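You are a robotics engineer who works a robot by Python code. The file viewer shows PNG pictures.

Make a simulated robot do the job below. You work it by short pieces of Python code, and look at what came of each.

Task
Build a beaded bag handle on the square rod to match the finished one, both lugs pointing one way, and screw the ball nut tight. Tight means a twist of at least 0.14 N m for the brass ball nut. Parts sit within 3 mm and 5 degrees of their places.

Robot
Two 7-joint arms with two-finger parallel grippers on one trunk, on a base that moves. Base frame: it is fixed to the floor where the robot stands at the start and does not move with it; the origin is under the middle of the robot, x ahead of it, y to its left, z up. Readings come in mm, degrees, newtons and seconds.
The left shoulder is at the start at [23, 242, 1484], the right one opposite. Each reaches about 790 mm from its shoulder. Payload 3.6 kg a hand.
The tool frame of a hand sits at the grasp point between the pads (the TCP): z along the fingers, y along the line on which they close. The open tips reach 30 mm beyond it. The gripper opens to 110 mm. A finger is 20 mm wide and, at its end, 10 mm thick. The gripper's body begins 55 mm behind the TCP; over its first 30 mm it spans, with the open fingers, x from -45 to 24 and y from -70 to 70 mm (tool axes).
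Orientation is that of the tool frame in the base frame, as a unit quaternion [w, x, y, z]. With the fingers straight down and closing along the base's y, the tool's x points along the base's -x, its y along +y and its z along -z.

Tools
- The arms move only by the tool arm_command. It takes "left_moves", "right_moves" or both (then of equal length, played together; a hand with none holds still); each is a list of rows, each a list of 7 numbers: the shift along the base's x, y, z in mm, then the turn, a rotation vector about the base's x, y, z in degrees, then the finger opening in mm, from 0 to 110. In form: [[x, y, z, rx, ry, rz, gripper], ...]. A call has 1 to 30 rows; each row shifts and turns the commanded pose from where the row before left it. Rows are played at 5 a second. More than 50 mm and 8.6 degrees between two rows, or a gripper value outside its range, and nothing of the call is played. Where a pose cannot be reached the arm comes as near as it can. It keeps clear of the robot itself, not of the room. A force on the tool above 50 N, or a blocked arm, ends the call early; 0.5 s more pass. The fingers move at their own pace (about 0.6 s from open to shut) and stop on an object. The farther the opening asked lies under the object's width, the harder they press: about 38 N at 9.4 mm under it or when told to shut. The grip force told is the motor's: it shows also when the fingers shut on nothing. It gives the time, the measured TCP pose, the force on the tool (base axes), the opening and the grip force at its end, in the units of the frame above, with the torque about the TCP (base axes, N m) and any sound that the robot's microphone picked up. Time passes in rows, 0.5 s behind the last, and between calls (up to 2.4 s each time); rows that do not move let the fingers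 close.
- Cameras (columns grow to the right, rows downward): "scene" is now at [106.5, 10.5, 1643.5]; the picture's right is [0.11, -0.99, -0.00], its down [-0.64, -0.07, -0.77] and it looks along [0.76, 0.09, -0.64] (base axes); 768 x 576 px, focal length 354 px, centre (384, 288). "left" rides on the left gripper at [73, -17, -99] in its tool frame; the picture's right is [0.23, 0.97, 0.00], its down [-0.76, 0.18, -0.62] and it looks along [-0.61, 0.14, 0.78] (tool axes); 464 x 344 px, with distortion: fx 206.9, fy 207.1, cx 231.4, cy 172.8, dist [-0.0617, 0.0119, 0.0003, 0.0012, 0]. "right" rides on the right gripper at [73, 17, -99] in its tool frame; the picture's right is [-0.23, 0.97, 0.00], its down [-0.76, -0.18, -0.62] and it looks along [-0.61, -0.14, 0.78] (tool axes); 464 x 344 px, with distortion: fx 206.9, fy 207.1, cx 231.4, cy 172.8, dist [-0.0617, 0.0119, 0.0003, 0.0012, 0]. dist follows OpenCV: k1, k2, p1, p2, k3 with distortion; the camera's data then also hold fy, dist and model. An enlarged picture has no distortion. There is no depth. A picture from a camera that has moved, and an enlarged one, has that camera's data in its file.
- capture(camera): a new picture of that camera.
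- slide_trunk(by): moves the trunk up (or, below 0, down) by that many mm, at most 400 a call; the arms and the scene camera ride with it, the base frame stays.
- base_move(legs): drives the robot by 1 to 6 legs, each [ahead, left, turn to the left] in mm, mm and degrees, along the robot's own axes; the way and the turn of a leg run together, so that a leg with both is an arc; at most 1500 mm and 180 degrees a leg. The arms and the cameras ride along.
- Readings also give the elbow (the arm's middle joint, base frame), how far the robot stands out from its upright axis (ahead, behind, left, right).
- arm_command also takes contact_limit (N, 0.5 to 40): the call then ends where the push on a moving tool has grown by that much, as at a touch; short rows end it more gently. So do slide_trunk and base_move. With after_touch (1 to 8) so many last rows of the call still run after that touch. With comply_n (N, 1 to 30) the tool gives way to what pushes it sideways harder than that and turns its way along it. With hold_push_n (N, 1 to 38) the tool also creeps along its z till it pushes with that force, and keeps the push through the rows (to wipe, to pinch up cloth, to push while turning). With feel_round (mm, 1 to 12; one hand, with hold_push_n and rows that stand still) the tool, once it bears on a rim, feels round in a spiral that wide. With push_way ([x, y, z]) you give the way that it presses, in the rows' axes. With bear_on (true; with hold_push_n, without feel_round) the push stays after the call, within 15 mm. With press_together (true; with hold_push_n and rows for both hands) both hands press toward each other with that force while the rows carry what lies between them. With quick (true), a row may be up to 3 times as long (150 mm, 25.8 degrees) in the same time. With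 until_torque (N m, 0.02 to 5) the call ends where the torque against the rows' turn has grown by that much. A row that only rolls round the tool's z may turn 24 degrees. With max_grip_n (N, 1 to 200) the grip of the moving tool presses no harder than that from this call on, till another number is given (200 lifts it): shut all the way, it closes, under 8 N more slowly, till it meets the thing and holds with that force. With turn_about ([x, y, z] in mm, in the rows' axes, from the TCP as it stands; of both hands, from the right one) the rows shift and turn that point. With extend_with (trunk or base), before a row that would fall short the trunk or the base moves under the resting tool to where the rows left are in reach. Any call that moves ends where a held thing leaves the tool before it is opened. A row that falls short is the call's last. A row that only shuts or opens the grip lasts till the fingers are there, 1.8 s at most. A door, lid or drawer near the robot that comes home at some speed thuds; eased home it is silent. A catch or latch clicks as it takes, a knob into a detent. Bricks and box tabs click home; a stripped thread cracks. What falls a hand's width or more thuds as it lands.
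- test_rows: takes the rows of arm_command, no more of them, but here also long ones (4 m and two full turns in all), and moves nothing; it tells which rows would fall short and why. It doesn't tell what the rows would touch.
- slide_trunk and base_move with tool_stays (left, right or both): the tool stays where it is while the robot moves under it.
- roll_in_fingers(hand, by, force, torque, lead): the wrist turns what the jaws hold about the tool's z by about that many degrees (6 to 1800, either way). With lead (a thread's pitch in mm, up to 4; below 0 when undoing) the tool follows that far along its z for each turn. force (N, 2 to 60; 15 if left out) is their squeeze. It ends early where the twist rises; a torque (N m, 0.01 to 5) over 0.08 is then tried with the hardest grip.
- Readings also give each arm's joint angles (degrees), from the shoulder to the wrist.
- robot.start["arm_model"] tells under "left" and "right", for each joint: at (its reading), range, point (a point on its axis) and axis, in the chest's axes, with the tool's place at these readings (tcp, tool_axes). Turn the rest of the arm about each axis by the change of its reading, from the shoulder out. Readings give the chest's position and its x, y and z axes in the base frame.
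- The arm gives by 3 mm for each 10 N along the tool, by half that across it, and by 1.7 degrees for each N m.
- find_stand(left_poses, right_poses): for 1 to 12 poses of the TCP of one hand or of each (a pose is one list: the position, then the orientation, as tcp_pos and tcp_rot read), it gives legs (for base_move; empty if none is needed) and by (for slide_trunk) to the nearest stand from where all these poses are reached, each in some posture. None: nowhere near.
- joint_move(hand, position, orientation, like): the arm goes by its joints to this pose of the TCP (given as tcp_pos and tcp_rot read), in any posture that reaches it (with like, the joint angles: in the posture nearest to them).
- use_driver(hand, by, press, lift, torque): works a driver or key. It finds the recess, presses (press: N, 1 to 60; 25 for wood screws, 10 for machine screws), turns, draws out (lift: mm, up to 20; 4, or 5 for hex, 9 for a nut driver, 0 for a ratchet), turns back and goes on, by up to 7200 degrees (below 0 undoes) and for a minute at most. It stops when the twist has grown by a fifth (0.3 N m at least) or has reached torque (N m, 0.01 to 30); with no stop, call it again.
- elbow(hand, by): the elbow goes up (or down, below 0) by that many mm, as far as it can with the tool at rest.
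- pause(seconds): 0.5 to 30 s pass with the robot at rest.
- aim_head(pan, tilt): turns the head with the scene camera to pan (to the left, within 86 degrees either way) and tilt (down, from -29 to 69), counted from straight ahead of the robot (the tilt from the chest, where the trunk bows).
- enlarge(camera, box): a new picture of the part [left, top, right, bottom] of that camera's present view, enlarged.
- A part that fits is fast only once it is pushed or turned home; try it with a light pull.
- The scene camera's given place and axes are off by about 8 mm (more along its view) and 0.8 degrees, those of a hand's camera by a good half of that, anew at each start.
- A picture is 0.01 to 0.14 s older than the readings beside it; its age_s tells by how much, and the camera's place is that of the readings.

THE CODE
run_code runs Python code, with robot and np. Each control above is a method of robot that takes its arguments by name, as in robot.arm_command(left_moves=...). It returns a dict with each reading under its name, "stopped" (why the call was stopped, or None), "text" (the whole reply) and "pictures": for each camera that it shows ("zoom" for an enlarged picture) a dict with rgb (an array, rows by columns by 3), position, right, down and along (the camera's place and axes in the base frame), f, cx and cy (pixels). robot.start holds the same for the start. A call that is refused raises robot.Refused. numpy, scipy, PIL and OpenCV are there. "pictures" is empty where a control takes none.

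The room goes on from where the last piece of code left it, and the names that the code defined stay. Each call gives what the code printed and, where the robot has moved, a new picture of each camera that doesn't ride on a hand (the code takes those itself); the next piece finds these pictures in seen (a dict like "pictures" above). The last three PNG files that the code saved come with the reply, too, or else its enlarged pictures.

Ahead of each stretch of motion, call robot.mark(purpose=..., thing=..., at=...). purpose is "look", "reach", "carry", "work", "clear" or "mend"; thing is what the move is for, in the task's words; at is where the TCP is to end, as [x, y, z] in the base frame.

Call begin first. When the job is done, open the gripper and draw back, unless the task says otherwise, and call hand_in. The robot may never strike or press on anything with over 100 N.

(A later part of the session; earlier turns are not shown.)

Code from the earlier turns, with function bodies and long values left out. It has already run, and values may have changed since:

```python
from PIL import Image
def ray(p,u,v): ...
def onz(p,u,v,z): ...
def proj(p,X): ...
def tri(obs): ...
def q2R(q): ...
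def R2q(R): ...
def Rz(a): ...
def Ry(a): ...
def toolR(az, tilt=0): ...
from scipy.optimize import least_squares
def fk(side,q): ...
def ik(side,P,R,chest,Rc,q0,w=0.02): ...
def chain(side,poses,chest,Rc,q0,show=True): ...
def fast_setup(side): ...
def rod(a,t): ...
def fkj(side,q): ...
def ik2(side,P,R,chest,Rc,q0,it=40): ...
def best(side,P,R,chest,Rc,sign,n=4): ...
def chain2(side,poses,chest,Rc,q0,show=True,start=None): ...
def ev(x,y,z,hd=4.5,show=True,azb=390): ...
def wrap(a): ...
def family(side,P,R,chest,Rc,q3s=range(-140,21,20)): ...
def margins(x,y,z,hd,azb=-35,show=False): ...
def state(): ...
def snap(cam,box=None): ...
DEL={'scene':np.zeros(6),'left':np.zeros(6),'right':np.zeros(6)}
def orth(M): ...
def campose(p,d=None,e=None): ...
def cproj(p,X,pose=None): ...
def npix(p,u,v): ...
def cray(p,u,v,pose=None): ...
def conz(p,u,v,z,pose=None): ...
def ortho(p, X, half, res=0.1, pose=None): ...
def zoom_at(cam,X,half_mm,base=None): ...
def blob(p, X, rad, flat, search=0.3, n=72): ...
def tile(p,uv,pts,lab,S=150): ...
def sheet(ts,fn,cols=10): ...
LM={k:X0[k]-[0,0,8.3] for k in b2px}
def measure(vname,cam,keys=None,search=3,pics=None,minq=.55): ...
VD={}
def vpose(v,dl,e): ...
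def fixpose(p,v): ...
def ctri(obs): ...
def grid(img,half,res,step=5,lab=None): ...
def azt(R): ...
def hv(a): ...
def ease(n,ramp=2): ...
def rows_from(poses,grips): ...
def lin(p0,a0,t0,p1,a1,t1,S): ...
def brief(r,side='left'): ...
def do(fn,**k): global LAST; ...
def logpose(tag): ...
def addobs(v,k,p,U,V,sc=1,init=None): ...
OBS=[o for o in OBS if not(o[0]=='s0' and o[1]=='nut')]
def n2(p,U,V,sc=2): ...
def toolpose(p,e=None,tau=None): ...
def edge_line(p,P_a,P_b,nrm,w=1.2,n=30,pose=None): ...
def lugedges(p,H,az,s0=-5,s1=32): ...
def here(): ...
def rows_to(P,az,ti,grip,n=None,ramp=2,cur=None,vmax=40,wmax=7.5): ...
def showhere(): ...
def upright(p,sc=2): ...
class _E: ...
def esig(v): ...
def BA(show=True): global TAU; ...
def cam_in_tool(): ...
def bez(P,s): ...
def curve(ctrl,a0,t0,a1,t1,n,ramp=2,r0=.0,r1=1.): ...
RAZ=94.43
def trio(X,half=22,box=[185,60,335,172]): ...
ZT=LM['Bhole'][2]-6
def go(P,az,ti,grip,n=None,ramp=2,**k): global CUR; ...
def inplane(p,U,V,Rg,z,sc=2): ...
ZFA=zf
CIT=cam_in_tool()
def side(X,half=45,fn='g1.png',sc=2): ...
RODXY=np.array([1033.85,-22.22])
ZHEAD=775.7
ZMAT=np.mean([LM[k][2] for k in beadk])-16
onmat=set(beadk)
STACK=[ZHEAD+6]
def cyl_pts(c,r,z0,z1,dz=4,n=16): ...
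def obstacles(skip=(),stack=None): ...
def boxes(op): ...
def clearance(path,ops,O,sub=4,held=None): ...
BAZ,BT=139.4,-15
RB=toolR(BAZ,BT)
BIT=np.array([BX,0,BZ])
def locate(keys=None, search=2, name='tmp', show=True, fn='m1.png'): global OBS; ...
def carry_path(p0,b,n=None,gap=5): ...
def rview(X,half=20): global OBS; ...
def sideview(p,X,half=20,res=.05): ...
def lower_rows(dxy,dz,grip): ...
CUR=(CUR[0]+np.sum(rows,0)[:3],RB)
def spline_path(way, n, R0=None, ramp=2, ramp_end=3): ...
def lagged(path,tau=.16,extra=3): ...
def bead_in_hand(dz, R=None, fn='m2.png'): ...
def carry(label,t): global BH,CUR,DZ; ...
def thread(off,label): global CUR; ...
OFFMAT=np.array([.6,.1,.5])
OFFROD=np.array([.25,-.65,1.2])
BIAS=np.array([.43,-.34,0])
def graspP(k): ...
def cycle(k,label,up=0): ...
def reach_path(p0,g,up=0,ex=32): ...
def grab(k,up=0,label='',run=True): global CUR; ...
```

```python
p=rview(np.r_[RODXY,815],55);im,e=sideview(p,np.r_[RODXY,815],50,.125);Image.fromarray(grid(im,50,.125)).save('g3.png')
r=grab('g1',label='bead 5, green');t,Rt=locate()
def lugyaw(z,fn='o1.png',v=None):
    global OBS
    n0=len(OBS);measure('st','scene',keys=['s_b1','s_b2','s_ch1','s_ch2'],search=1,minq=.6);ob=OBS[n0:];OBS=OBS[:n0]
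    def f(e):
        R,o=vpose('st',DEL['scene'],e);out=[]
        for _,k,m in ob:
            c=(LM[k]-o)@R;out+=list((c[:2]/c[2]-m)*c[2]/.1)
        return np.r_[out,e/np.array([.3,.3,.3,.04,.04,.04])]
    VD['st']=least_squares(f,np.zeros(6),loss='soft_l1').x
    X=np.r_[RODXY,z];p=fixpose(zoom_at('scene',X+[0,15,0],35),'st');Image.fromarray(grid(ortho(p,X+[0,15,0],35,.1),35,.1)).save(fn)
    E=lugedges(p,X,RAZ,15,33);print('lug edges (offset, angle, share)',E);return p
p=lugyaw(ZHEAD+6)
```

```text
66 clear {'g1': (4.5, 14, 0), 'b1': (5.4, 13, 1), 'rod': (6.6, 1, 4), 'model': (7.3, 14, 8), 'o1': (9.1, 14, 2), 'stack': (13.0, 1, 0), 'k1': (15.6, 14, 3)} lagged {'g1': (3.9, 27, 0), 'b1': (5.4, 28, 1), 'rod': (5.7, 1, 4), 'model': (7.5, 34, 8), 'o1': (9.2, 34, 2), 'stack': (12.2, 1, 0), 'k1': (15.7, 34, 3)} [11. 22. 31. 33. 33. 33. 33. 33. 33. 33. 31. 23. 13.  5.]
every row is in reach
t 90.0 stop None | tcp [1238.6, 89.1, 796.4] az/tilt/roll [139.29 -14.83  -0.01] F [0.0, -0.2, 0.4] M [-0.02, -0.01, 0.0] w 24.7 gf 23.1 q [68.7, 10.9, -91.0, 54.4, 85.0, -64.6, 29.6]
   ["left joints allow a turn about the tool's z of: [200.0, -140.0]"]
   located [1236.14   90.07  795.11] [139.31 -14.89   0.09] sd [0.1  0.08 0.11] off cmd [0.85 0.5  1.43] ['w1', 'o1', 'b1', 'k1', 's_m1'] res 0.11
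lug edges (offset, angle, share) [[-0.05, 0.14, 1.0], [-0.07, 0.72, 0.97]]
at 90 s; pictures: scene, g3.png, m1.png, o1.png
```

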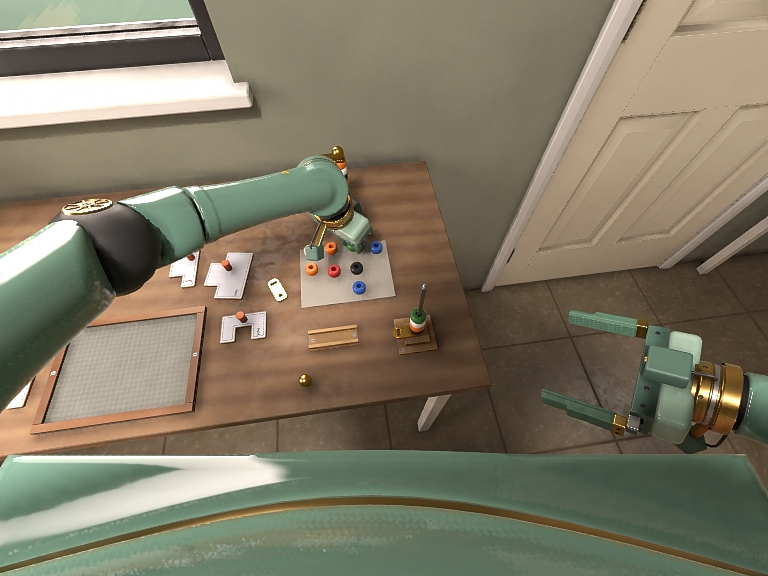

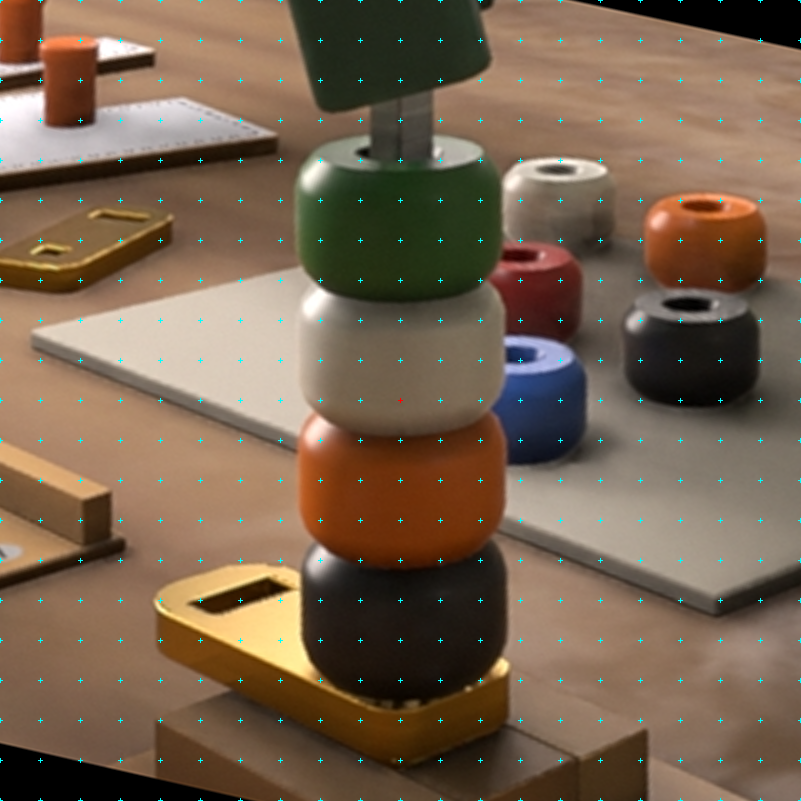

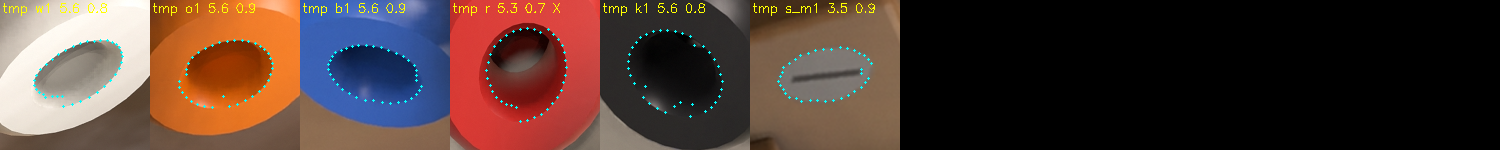

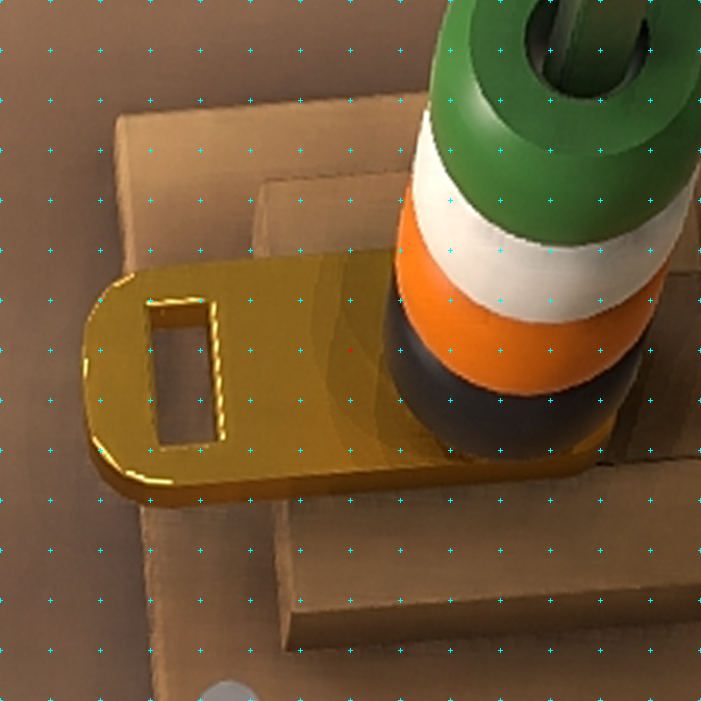

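```python
OFFMAT=np.array([.6,.05,1.0]);OFFROD=np.array([.4,.1,1.6])
off,sh=carry('bead 5, green',t);off=off-BIAS
if np.abs(off[:2]).max()<1.5 and np.abs(sh).max()<.4: print('threaded',thread(off,'bead 5, green'))
```

```text
bead in tool [ 0.93 -0.14 25.94] hole r 5.57 q 0.90 rim r 10.50 q 0.76 rim-hole [-0.03 -0.01  0.  ]
clear {'b1': (9.2, 1, 1), 'model': (10.0, 1, 8), 'o1': (11.3, 1, 2), 'rod': (13.2, 10, 9), 'k1': (18.1, 1, 3)} lagged {'model': (7.9, 1, 8), 'b1': (9.1, 3, 1), 'o1': (9.4, 1, 2), 'k1': (17.1, 1, 3), 'rod': (22.1, 20, 1)} [13. 25. 38. 38. 38. 38. 38. 38. 38. 26. 15.  6.]
t 92.7 stop None | tcp [1031.2, -20.9, 979.1] az/tilt/roll [139.19 -14.68   0.07] F [0.2, 1.0, -0.4] M [-0.01, 0.0, 0.01] w 24.7 gf 22.0 q [91.5, 8.1, -98.8, 109.6, 95.8, -91.8, 95.4]
   ["left joints allow a turn about the tool's z of: [270.0, -70.0]"]
   located [1030.09  -18.86  979.32] [139.32 -14.9    0.1 ] sd [0.22 0.27 0.34] off cmd [ 0.97 -0.43  2.63] ['w1', 'o1', 'b1', 'o2', 'r', 'k1', 'b2', 's_b1', 's_m1'] res 0.10
   bead in tool [ 0.89 -0.14 25.95] hole r 5.58 q 0.89 rim r 10.47 q 0.79 rim-hole [-0.02  0.02  0.  ]
bead centre - rod tip [ 0.59 -0.49 14.02] shift in fingers [-0.04  0.    0.01]
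t 97.1 stop None | tcp [1031.3, -19.7, 889.4] az/tilt/roll [139.29 -14.83  -0.01] F [0.6, 0.2, 0.1] M [-0.02, -0.01, 0.01] w 24.7 gf 23.2 q [80.4, 7.3, -104.3, 103.2, 81.6, -85.5, 91.6]
   ["left joints allow a turn about the tool's z of: [260.0, -80.0]"]
t 98.1 stop None | tcp [1031.4, -19.4, 890.0] az/tilt/roll [139.4  -14.84  -0.03] F [0.3, -0.2, 0.0] M [0.03, -0.03, -0.01] w 34.8 gf 0.1 q [80.4, 7.4, -104.3, 103.2, 81.6, -85.5, 91.5]
   ["left joints allow a turn about the tool's z of: [260.0, -80.0]"]
threaded True
at 98 s; pictures: scene, m2.png, g2.png, g1.png
```

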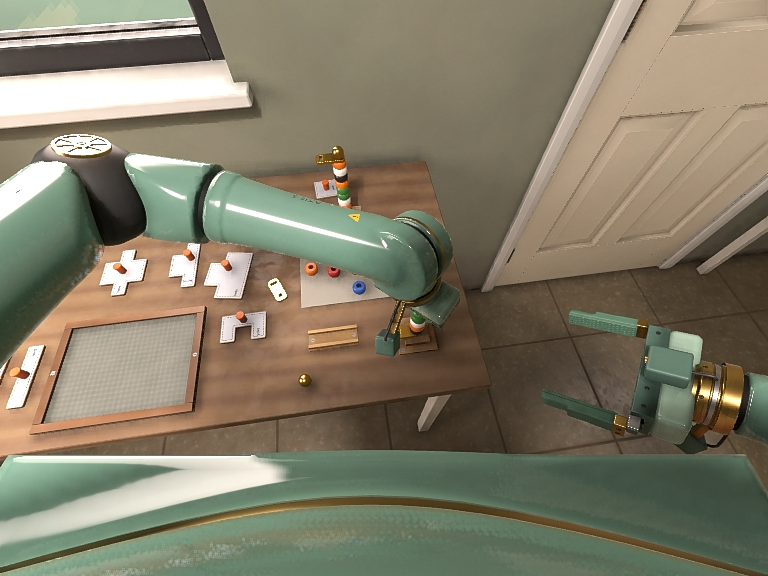

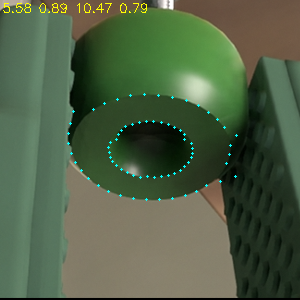

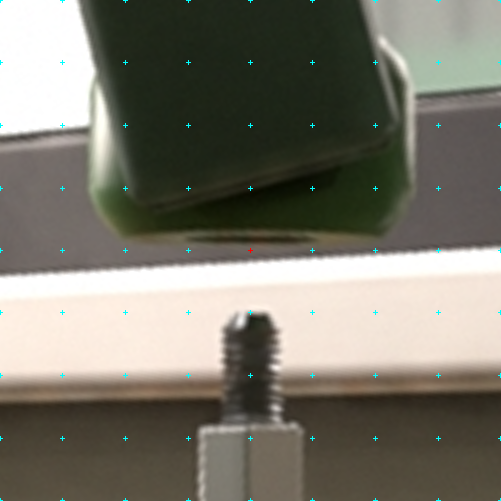

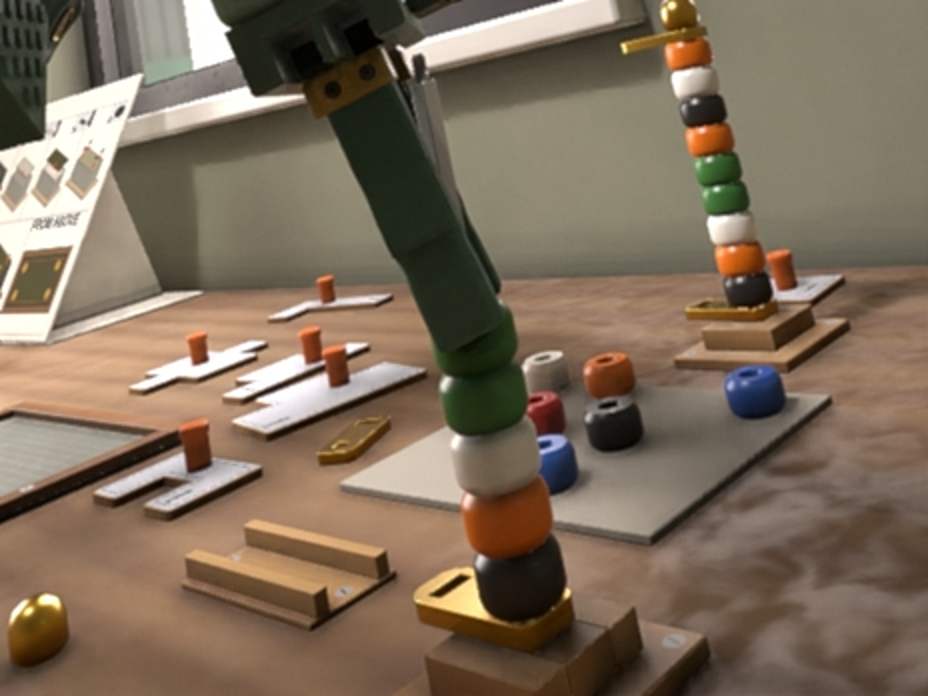

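```python
OFFROD=np.array([.45,0,2.0])
def grab(k,up=0,label='',run=True):
    global CUR
    g=graspP(k);O=obstacles();O2={q:O[q] for q in('rod','stack')}
    for ex in(22,27,32,38,44,50,58,66):
        path=reach_path(CUR[0],g,up,ex);n=len(path)-1
        tp=[(p+OFFROD*(1-i/n)+OFFMAT*i/n,R) for i,(p,R) in enumerate(path)];lg=lagged(tp)
        a=clearance(tp[1:],35,O2);b=clearance(lg[4:],35,O2,sub=2)
        if min([v[0] for v in list(a.values())+list(b.values())]+[99])>5.5: break
    cl=clearance(tp,35,O);cl2=clearance(lg,35,O,sub=2)
    print(ex,'clear',cl,'lagged',cl2,np.round(np.linalg.norm(np.diff([p[0] for p in path],axis=0),axis=1)))
    rows=rows_from(path,[35]*n)+[[0,0,0,0,0,0,35],[0,0,0,0,0,0,19]];tr=robot.test_rows(left_moves=rows)['text'];print(tr)
    if not run: return
    assert 'every row' in tr and min([v[0] for v in list(cl.values())+list(cl2.values())]+[99])>2.8
    robot.mark(purpose='reach',thing=label,at=g.tolist())
    r=do(robot.arm_command,left_moves=rows);CUR=(g,RB);onmat.discard(k);return r
cycle('o2','bead 6, orange',up=14)
```

```text
32 clear {'r': (3.6, 13, 1), 'stack': (4.4, 1, 1), 'o2': (4.5, 12, 0), 'w1': (7.8, 13, 0), 'rod': (9.0, 1, 4)} lagged {'r': (3.5, 26, 1), 'o2': (3.8, 25, 0), 'stack': (4.4, 1, 1), 'rod': (7.1, 1, 4), 'w1': (7.8, 28, 0)} [11. 23. 33. 34. 34. 34. 34. 34. 34. 33. 24. 14.  6.]
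every row is in reach
t 101.6 stop None | tcp [1182.6, 173.9, 795.8] az/tilt/roll [139.42 -14.9    0.12] F [-0.2, -0.4, 0.9] M [0.02, -0.03, 0.04] w 24.9 gf 23.5 q [71.5, 30.9, -100.7, 81.4, 80.0, -59.4, 39.8]
   ["left joints allow a turn about the tool's z of: [210.0, -130.0]"]
   located [1181.77  176.11  794.2 ] [139.32 -15.11   0.08] sd [0.22 0.28 0.26] off cmd [0.46 0.37 1.02] ['r', 'k1', 'b2'] res 0.04
   bead in tool [ 0.57 -0.26 25.09] hole r 5.54 q 0.83 rim r 10.41 q 0.71 rim-hole [-0.01  0.    0.  ]
clear {'r': (6.7, 1, 1), 'w1': (10.3, 1, 0), 'rod': (12.8, 11, 9)} lagged {'r': (6.6, 3, 1), 'w1': (10.3, 2, 0), 'rod': (22.0, 22, 1)} [12. 24. 35. 35. 35. 35. 35. 35. 35. 35. 24. 14.  6.]
t 104.6 stop None | tcp [1029.9, -20.0, 978.0] az/tilt/roll [139.42 -14.9    0.12] F [0.4, 0.5, -0.1] M [0.01, 0.01, 0.0] w 24.9 gf 22.8 q [95.2, 7.5, -102.4, 109.8, 95.7, -86.7, 95.0]
   ["left joints allow a turn about the tool's z of: [270.0, -80.0]"]
   located [1029.28  -18.57  977.37] [139.32 -15.04   0.06] sd [0.23 0.29 0.35] off cmd [ 0.23 -0.42  1.98] ['w1', 'o1', 'r', 'k1', 'b2', 's_b1', 's_m1'] res 0.08
   bead in tool [ 0.52 -0.27 25.11] hole r 5.53 q 0.92 rim r 10.42 q 0.86 rim-hole [-0.03  0.04  0.  ]
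bead centre - rod tip [-0.16 -0.46 12.99] shift in fingers [-0.05 -0.01  0.01]
t 108.7 stop None | tcp [1031.2, -20.2, 897.0] az/tilt/roll [139.4  -14.84  -0.03] F [0.1, -0.1, 0.1] M [0.02, -0.03, -0.02] w 24.9 gf 23.6 q [84.8, 6.4, -107.7, 103.7, 82.9, -81.4, 92.4]
   ["left joints allow a turn about the tool's z of: [260.0, -80.0]"]
t 109.3 stop None | tcp [1031.0, -19.3, 896.5] az/tilt/roll [139.4  -14.84  -0.03] F [-0.1, -0.9, 0.4] M [-0.02, -0.03, -0.01] w 34.8 gf 0.0 q [84.8, 6.5, -107.8, 103.7, 82.8, -81.4, 92.3]
   ["left joints allow a turn about the tool's z of: [260.0, -80.0]"]
threaded True
at 109 s; pictures: scene, m2.png, g2.png, g1.png
```

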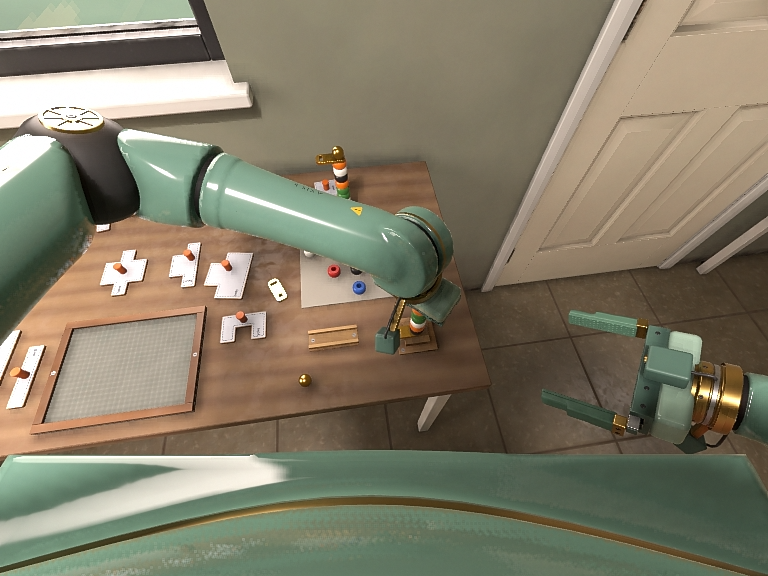

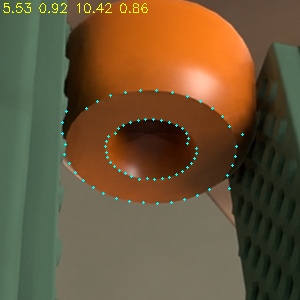

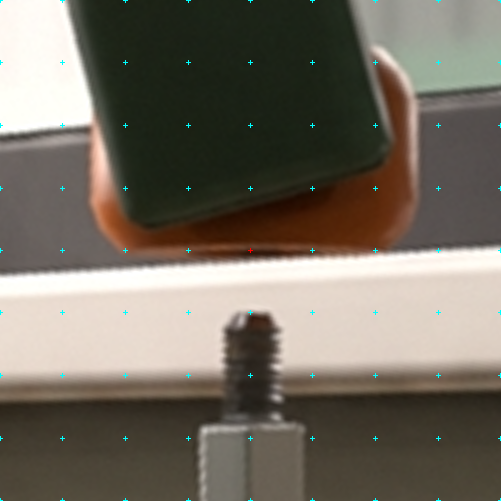

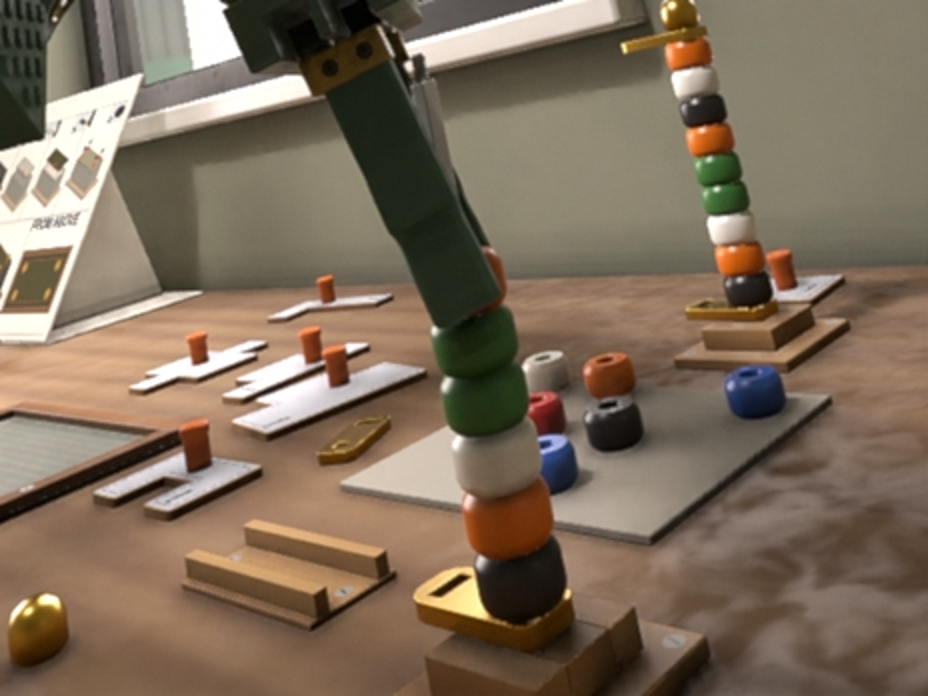

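```python
BIAS=np.array([.3,-.25,0]);cycle('k1','bead 7, black',up=20)
```

```text
38 clear {'stack': (3.9, 1, 1), 'k1': (4.5, 11, 0), 'r': (8.3, 12, 2), 'b2': (8.5, 12, 3), 'rod': (10.3, 3, 1)} lagged {'stack': (3.5, 3, 1), 'k1': (4.0, 23, 0), 'rod': (7.8, 6, 1), 'r': (8.4, 30, 2), 'b2': (8.6, 30, 3)} [11. 22. 31. 34. 34. 34. 34. 34. 33. 24. 14.  6.]
every row is in reach
t 112.6 stop None | tcp [1179.9, 83.2, 796.3] az/tilt/roll [139.4  -14.84  -0.03] F [0.7, 1.3, 1.6] M [0.0, -0.05, 0.02] w 24.8 gf 22.7 q [73.1, 16.7, -103.6, 73.8, 80.8, -61.2, 47.7]
   ["left joints allow a turn about the tool's z of: [220.0, -130.0]"]
   located [1177.78   84.43  794.06] [139.27 -14.98   0.06] sd [0.16 0.09 0.18] off cmd [0.86 0.09 0.88] ['w1', 'o1', 'r', 'b2', 's_m1'] res 0.11
   bead in tool [ 1.05 -0.23 24.82] hole r 5.55 q 0.94 rim r 10.42 q 0.81 rim-hole [-0.04  0.01  0.  ]
clear {'b2': (10.0, 1, 1), 'r': (10.3, 1, 0), 'rod': (12.9, 9, 9)} lagged {'b2': (8.5, 1, 3), 'r': (8.5, 1, 2), 'rod': (18.9, 18, 1)} [13. 25. 38. 38. 38. 38. 38. 37. 26. 15.  6.]
t 115.3 stop None | tcp [1030.8, -21.1, 977.8] az/tilt/roll [139.4  -14.84  -0.03] F [-0.5, 0.4, -0.6] M [0.0, 0.01, -0.04] w 24.8 gf 22.1 q [96.5, 7.1, -103.8, 109.5, 95.8, -84.7, 94.6]
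   ["left joints allow a turn about the tool's z of: [270.0, -80.0]"]
   located [1029.79  -18.95  976.37] [139.28 -14.91   0.08] sd [0.24 0.31 0.37] off cmd [ 0.34 -0.42  1.12] ['w1', 'o1', 'b1', 'r', 'b2', 's_b1', 's_m1'] res 0.12
   bead in tool [ 1.04 -0.23 24.83] hole r 5.55 q 0.97 rim r 10.42 q 0.82 rim-hole [-0.02  0.01  0.  ]
bead centre - rod tip [-0.11 -0.39 12.11] shift in fingers [-0.01  0.    0.  ]
t 118.8 stop None | tcp [1031.6, -19.7, 913.1] az/tilt/roll [139.4  -14.84  -0.03] F [0.3, -1.2, -0.5] M [0.02, -0.01, 0.01] w 24.8 gf 22.4 q [88.4, 6.3, -108.1, 105.2, 85.7, -80.8, 93.1]
   ["left joints allow a turn about the tool's z of: [260.0, -80.0]"]
t 119.4 stop None | tcp [1031.1, -19.8, 913.2] az/tilt/roll [139.29 -14.83  -0.01] F [-0.1, 0.4, -0.9] M [-0.01, -0.05, 0.0] w 34.9 gf 0.1 q [88.4, 6.2, -108.1, 105.2, 85.7, -80.8, 93.1]
   ["left joints allow a turn about the tool's z of: [260.0, -80.0]"]
threaded True
at 119 s; pictures: scene, m2.png, g2.png, g1.png
```

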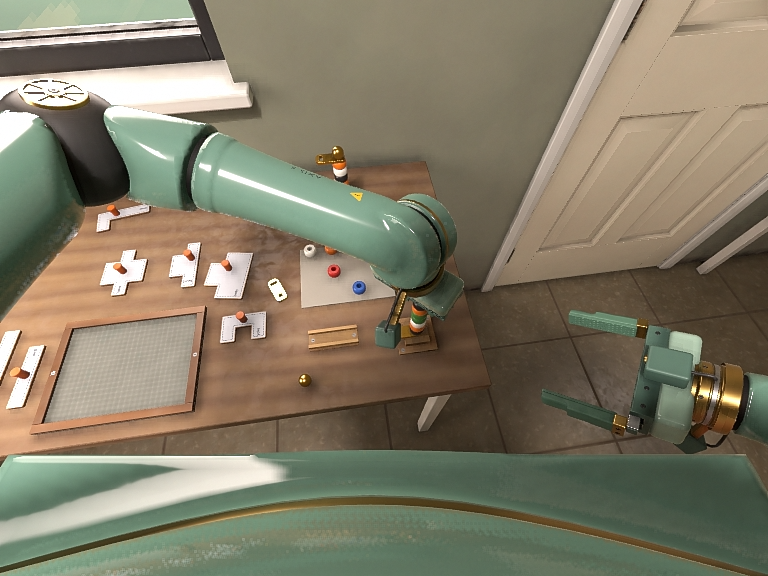

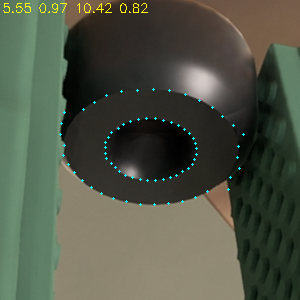

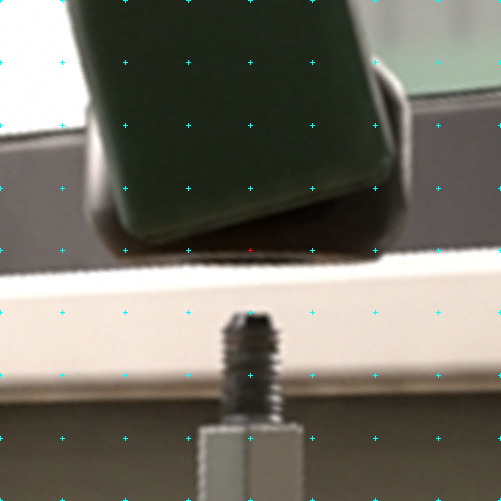

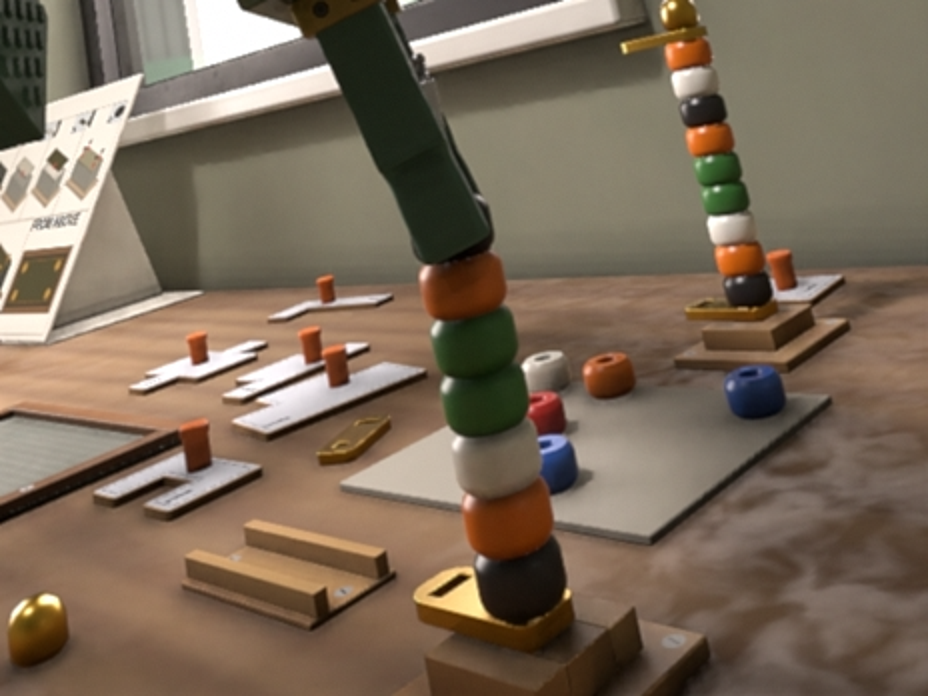

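```python
OFFROD=np.array([.25,-.1,1.4]);cycle('w1','bead 8, white',up=22)
```

```text
38 clear {'stack': (4.2, 1, 1), 'w1': (4.5, 13, 0), 'o1': (6.6, 14, 1), 'rod': (9.9, 3, 1)} lagged {'stack': (3.7, 3, 1), 'w1': (3.7, 27, 0), 'o1': (6.6, 30, 1), 'rod': (7.5, 6, 1)} [12. 24. 34. 36. 36. 36. 36. 36. 36. 36. 35. 25. 15.  6.]
every row is in reach
t 123.1 stop None | tcp [1228.8, 178.4, 795.4] az/tilt/roll [139.29 -14.83  -0.01] F [0.6, 0.1, 0.3] M [-0.02, -0.01, -0.01] w 24.9 gf 22.7 q [74.6, 25.6, -103.3, 67.9, 90.1, -55.7, 27.5]
   ["left joints allow a turn about the tool's z of: [200.0, -140.0]"]
   located [1227.15  180.26  793.77] [139.27 -14.97   0.1 ] sd [0.17 0.35 0.33] off cmd [-0.15  0.13  0.59] ['r', 'b2'] res 0.05
   bead in tool [ 0.04 -0.23 24.79] hole r 5.57 q 0.81 rim r 10.46 q 0.79 rim-hole [-0.    0.01  0.  ]
clear {'o1': (8.3, 1, 1), 'rod': (13.0, 11, 9)} lagged {'o1': (8.2, 3, 1), 'rod': (23.1, 22, 1)} [13. 25. 38. 38. 38. 38. 38. 38. 38. 38. 26. 15.  6.]
t 126.0 stop None | tcp [1030.3, -19.3, 978.1] az/tilt/roll [139.3  -15.04   0.07] F [0.7, 0.3, -0.9] M [-0.02, 0.01, 0.06] w 24.9 gf 22.7 q [99.4, 6.4, -106.2, 109.9, 96.0, -81.4, 94.6]
   ["left joints allow a turn about the tool's z of: [270.0, -80.0]"]
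   located [1029.36  -18.34  978.43] [139.26 -15.1    0.15] sd [0.22 0.31 0.36] off cmd [ 0.45 -0.55  2.87] ['o1', 'b1', 'r', 'b2', 's_b1', 's_m1'] res 0.09
   bead in tool [ 0.01 -0.24 24.8 ] hole r 5.54 q 0.88 rim r 10.46 q 0.86 rim-hole [0.   0.04 0.  ]
bead centre - rod tip [ 0.28 -0.46 14.48] shift in fingers [-0.03 -0.01  0.01]
t 129.0 stop None | tcp [1030.6, -19.7, 926.6] az/tilt/roll [139.24 -14.99  -0.07] F [-0.1, -0.1, 1.7] M [0.05, 0.01, 0.01] w 24.9 gf 23.1 q [92.8, 5.7, -109.8, 106.7, 87.9, -78.5, 94.0]
   ["left joints allow a turn about the tool's z of: [260.0, -70.0]"]
t 129.6 stop None | tcp [1030.4, -19.6, 926.1] az/tilt/roll [139.3  -15.04   0.07] F [-0.2, -0.2, 0.4] M [0.0, -0.01, 0.01] w 34.7 gf 0.0 q [92.8, 5.7, -109.9, 106.8, 87.8, -78.5, 94.1]
   ["left joints allow a turn about the tool's z of: [260.0, -70.0]"]
threaded True
at 130 s; pictures: scene, m2.png, g2.png, g1.png
```

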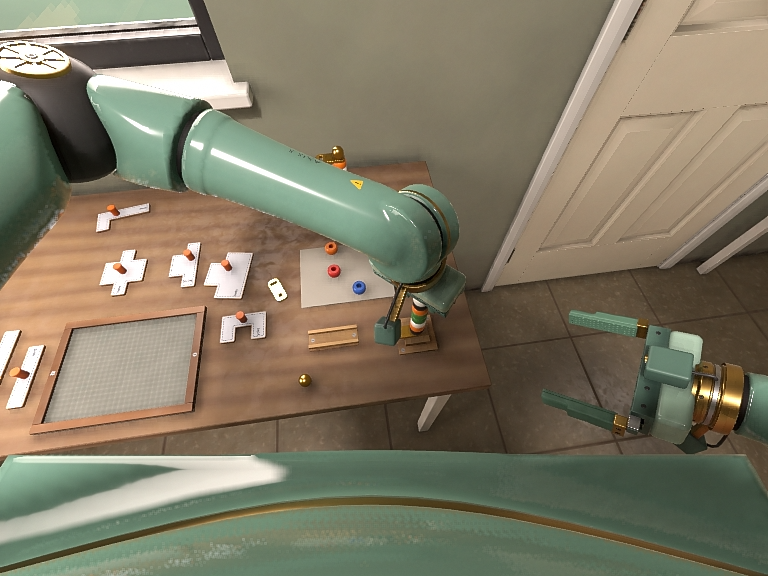

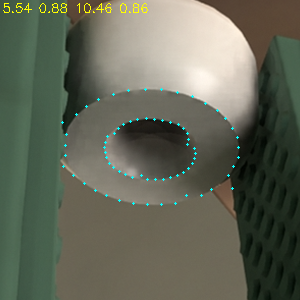

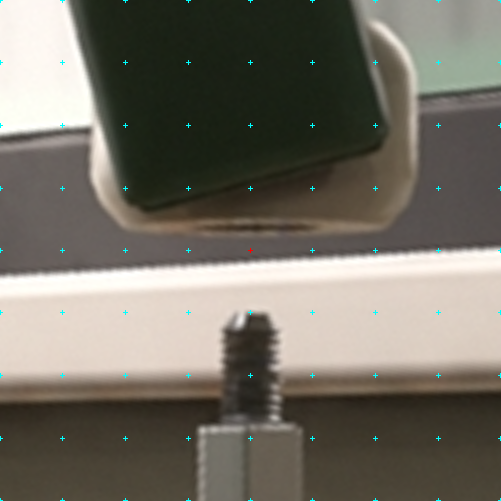

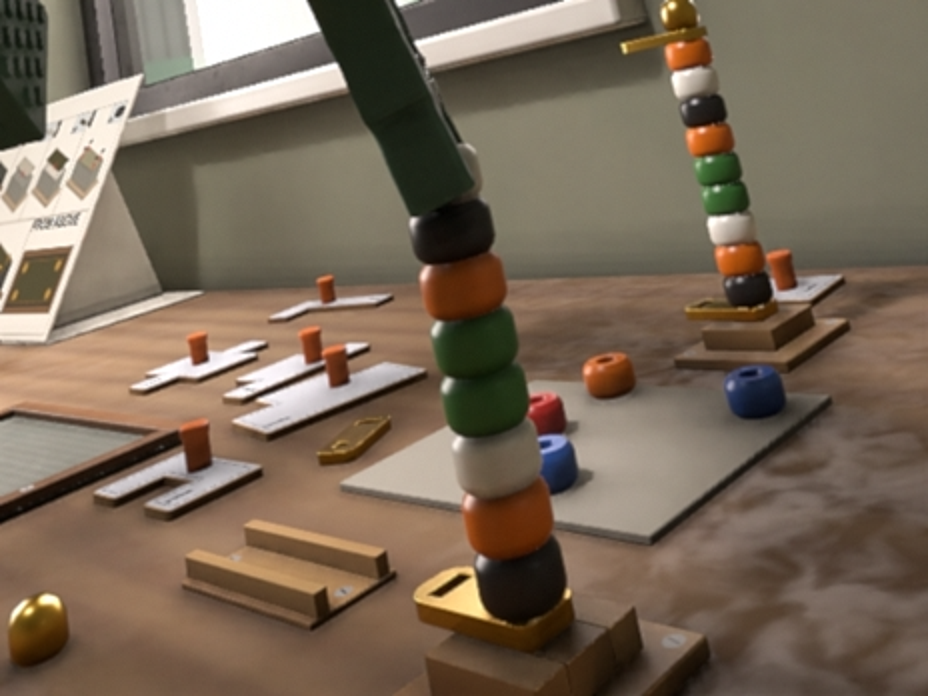

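```python
def thread(off,label):
    global CUR
    zc=max(863.5,STACK[0]+8+1.7);dz=940+off[2]-zc-.4
    rows=lower_rows(-.7*off[:2],dz,19);r=do(robot.arm_command,left_moves=rows,contact_limit=3)
    if r['stopped'] is not None: return False
    CUR=(CUR[0]+np.sum(rows,0)[:3],RB)
    robot.mark(purpose='clear',thing=label,at=CUR[0].tolist())
    r=do(robot.arm_command,left_moves=[[0,0,0,0,0,0,35]]);STACK[0]+=16
    side([1034,-20,855],100,'g1.png');return True
cycle('o1','bead 9, orange',up=26)
```

```text
66 clear {'stack': (4.1, 1, 1), 'o1': (4.5, 14, 0), 'rod': (12.3, 2, 1), 'r': (14.4, 15, 3)} lagged {'stack': (3.9, 3, 1), 'o1': (3.9, 29, 0), 'rod': (11.9, 5, 1), 'r': (14.4, 36, 3)} [12. 23. 34. 32. 35. 35. 35. 35. 35. 35. 35. 34. 24. 14.  6.]
every row is in reach
t 133.6 stop None | tcp [1232.9, 134.4, 795.1] az/tilt/roll [139.24 -14.99  -0.07] F [0.0, 0.1, 0.7] M [0.01, -0.02, -0.03] w 24.7 gf 22.6 q [75.3, 18.2, -105.2, 62.3, 91.6, -55.4, 29.5]
   ["left joints allow a turn about the tool's z of: [200.0, -140.0]"]
   located [1231.56  135.94  793.63] [139.27 -15.01   0.03] sd [0.11 0.17 0.24] off cmd [1.02 0.03 0.45] ['b1', 'r', 'b2'] res 0.06
   bead in tool [ 1.07 -0.25 24.37] hole r 5.56 q 0.92 rim r 10.45 q 0.75 rim-hole [-0.03  0.01  0.  ]
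clear {'rod': (11.8, 11, 9), 'r': (16.5, 1, 3)} lagged {'r': (15.5, 1, 3), 'rod': (20.6, 22, 1)} [12. 24. 36. 36. 36. 36. 36. 36. 36. 36. 25. 14.  6.]
t 136.7 stop None | tcp [1031.8, -19.9, 979.8] az/tilt/roll [139.28 -14.98  -0.08] F [-0.3, 1.0, 0.0] M [0.0, -0.01, 0.02] w 24.7 gf 22.5 q [102.0, 5.6, -108.9, 109.5, 96.2, -77.2, 93.7]
   ["left joints allow a turn about the tool's z of: [260.0, -80.0]"]
   located [1030.59  -18.15  976.79] [139.3  -14.98  -0.  ] sd [0.22 0.31 0.36] off cmd [0.83 0.34 1.37] ['b1', 'r', 'b2', 's_b1', 's_m1'] res 0.08
   bead in tool [ 1.05 -0.27 24.37] hole r 5.55 q 0.89 rim r 10.42 q 0.86 rim-hole [-0.    0.05  0.  ]
bead centre - rod tip [ 0.57  0.42 12.97] shift in fingers [-0.01 -0.01  0.  ]
t 138.9 stop None | tcp [1030.9, -21.0, 945.3] az/tilt/roll [139.24 -14.99  -0.07] F [0.1, -0.6, -0.4] M [0.01, -0.01, -0.02] w 24.7 gf 22.4 q [97.7, 4.7, -111.4, 107.4, 90.8, -75.5, 93.9]
   ["left joints allow a turn about the tool's z of: [260.0, -70.0]"]
t 139.5 stop None | tcp [1031.2, -20.3, 945.4] az/tilt/roll [139.28 -14.98  -0.08] F [0.7, 1.1, 0.4] M [-0.02, 0.02, 0.03] w 34.8 gf 0.1 q [97.8, 4.8, -111.4, 107.6, 90.9, -75.5, 93.9]
   ["left joints allow a turn about the tool's z of: [260.0, -70.0]"]
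threaded True
at 140 s; pictures: scene, m2.png, g2.png, g1.png
```

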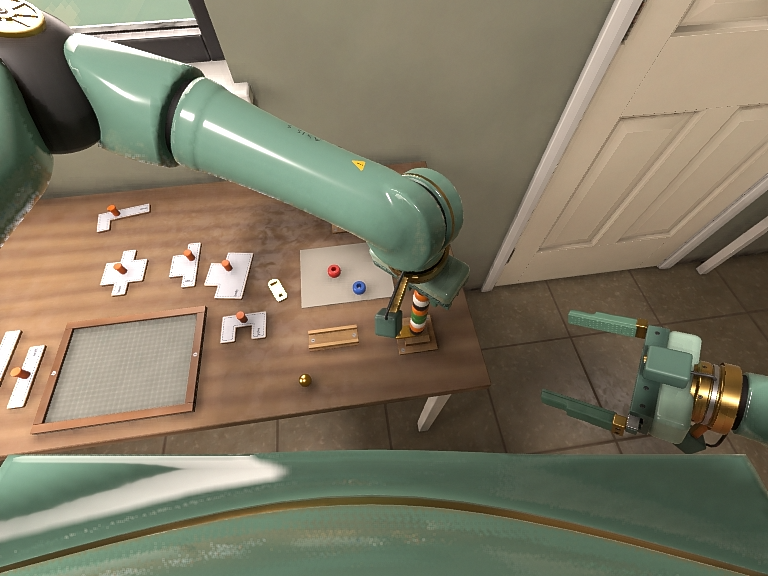

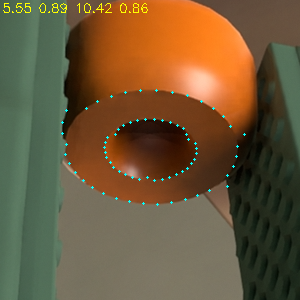

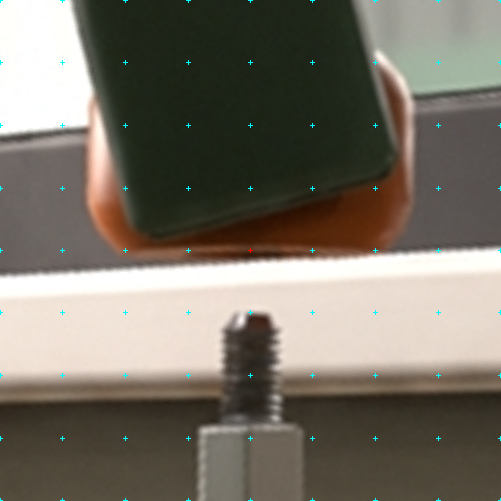

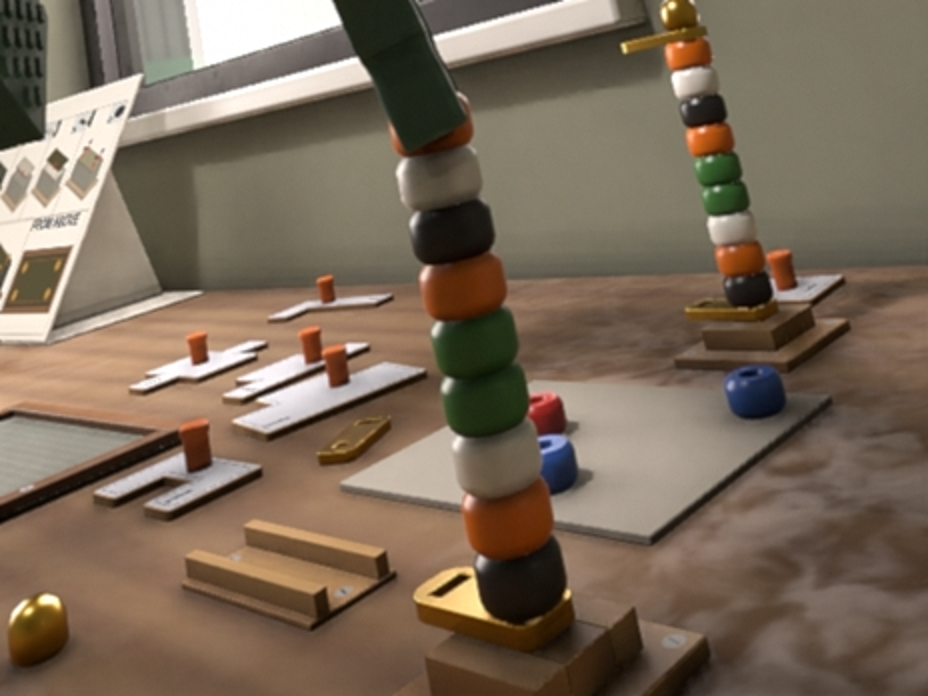

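```python
HBh=LM['Bhole'].copy();Baz=29.45
p=lugyaw(ZHEAD+6);pB=fixpose(zoom_at('scene',HBh+15*hv(Baz),35),'st');print(HBh,LM['Bslot'],lugedges(pB,HBh,Baz))
gB=np.r_[(HBh+15*hv(Baz))[:2],ZT+30.6]
def turn_path(way,a0,t0,a1,t1,r0=.12,r1=.9,n=None,step=40,wmax=7.8):
    L=sum(np.linalg.norm(np.diff(np.array(way),axis=0),axis=1));n=n or max(int(L/step)+4,int(np.hypot(a1-a0,t1-t0)/wmax/(r1-r0))+4)
    pts,S=spline_path(way,n);U=np.clip((S-r0)/(r1-r0),0,1)
    return [(p,toolR(a0+(a1-a0)*u,t0+(t1-t0)*u)) for p,u in zip(pts,U)]
p0=CUR[0];e_=gB+[0,0,10]-OFFMAT
path=turn_path([p0,p0+[0,0,32],p0+[-5,30,52],(p0+e_)/2+[0,0,75],e_+[0,0,60],e_+[0,0,25],e_],BAZ,BT,Baz,0,r0=.1,r1=.92);n=len(path)-1
O=obstacles();print(clearance(path,35,O),clearance(lagged(path),35,O,sub=2),n)
rows=rows_from(path,[35]*n);print(np.linalg.norm(np.array(rows)[:,3:6],axis=1).max(),robot.test_rows(left_moves=rows)['text'])
robot.mark(purpose='reach',thing='second lug',at=gB.tolist())
r=do(robot.arm_command,left_moves=rows);CUR=path[-1]
t,Rt=locate()
zf=snap('left',[185,100,300,186]);Image.fromarray(zf['rgb']).resize((928,696),Image.BICUBIC).save('g1.png')
print('predicted hole, slot px',cproj(zf,HBh,(Rt@CIT[0],t+Rt@CIT[1]))*2+.5,cproj(zf,LM['Bslot'],(Rt@CIT[0],t+Rt@CIT[1]))*2+.5)
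p=rview(np.r_[RODXY,925],20);im,e=sideview(p,np.r_[RODXY,925],20,.05);Image.fromarray(grid(im,20,.05)).save('g3.png')
```

```text
lug edges (offset, angle, share) [[-0.12, -0.11, 1.0], [-0.09, 1.05, 0.47]]
[1133.2   232.38  763.69] [1161.38  248.18  763.68] [[-0.16, 0.06, 1.0], [-0.19, -0.35, 1.0]]
{'stack': (3.8, 2, 1), 'rod': (8.3, 3, 1)} {'stack': (3.8, 4, 1), 'rod': (7.3, 7, 1)} 21
7.411432156640043 every row is in reach
t 144.2 stop None | tcp [1147.8, 237.3, 799.8] az/tilt/roll [29.43  0.25 -0.05] F [0.0, -0.8, -0.1] M [-0.02, 0.0, 0.03] w 34.8 gf 0.0 q [74.6, 35.5, -103.8, 84.4, 93.7, -74.0, -70.7]
   ["left joints allow a turn about the tool's z of: [100.0, -240.0]"]
   located [1145.64  239.76  799.07] [29.34  0.17 -0.04] sd [0.24 0.88 0.65] off cmd [-0.02  0.06  1.82] ['r'] res 0.01
predicted hole, slot px [425.33 465.42] [516.92 164.48]
at 144 s; pictures: scene, m1.png, g1.png, g3.png
```

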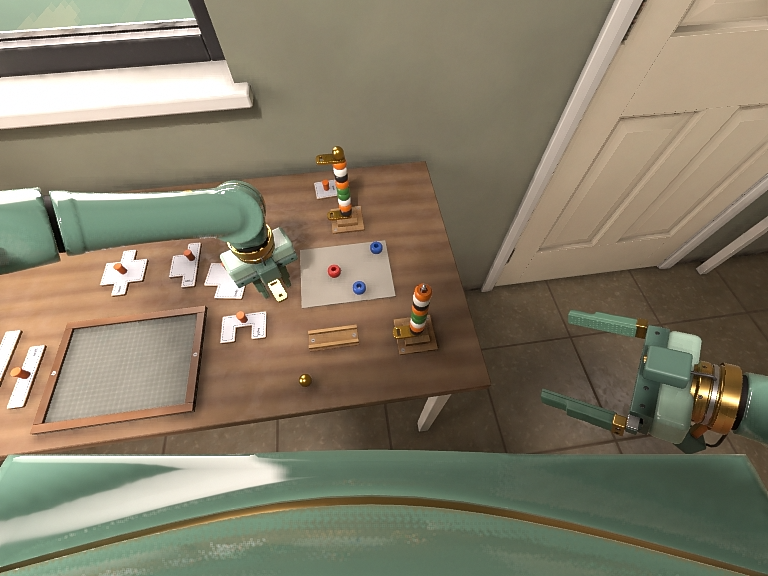

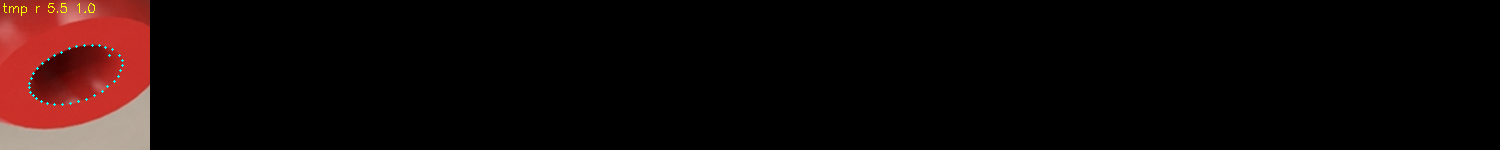

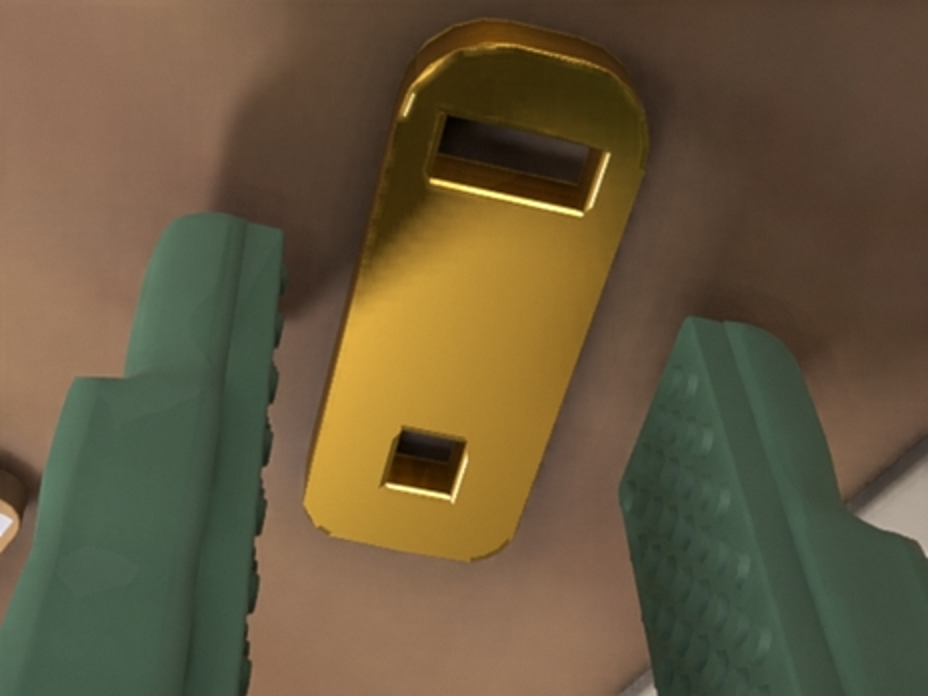

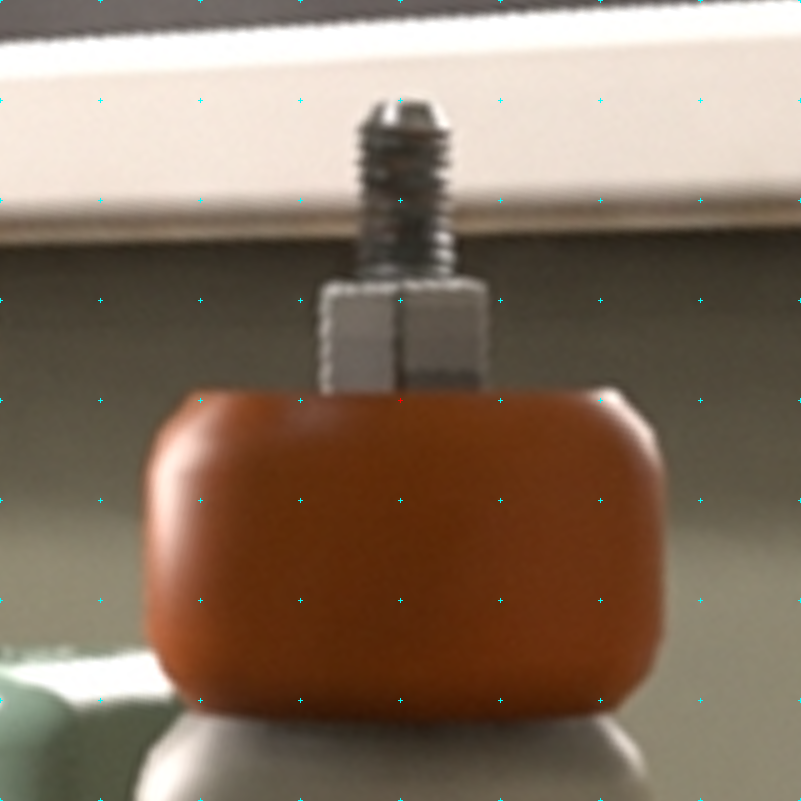

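```python
rows=[[.65,-.15,-4,0,0,0,35],[0,0,-4,0,0,0,35],[0,0,-2.4,0,0,0,35],[0,0,0,0,0,0,35],[0,0,0,0,0,0,0],[0,0,0,0,0,0,0]]
r=do(robot.arm_command,left_moves=rows);CUR=(CUR[0]+np.sum(rows,0)[:3],CUR[1])
t,Rt=locate()
zf=snap('left',[185,100,300,186]);zr=zoom_at('right',t+[0,0,-28],25)
Image.fromarray(np.hstack([zf['rgb'],ZFA['rgb']])).resize((1856,696),Image.BICUBIC).save('g1.png')
Image.fromarray(zr['rgb'][::-1,::-1]).resize((928,696),Image.BICUBIC).save('g2.png')
```

```text
t 145.7 stop None | tcp [1148.6, 237.1, 788.9] az/tilt/roll [29.55  0.11  0.03] F [-0.6, 1.1, 1.2] M [0.01, -0.02, -0.02] w 21.0 gf 38.1 q [73.4, 34.6, -103.7, 82.4, 93.1, -73.0, -71.8]
   ["left joints allow a turn about the tool's z of: [100.0, -240.0]"]
   located [1145.68  239.49  799.47] [29.34  0.17 -0.04] sd [1. 1. 1.] off cmd [-0.64 -0.07 12.62] [] res -1.00
at 146 s; pictures: scene, g1.png, g2.png
```

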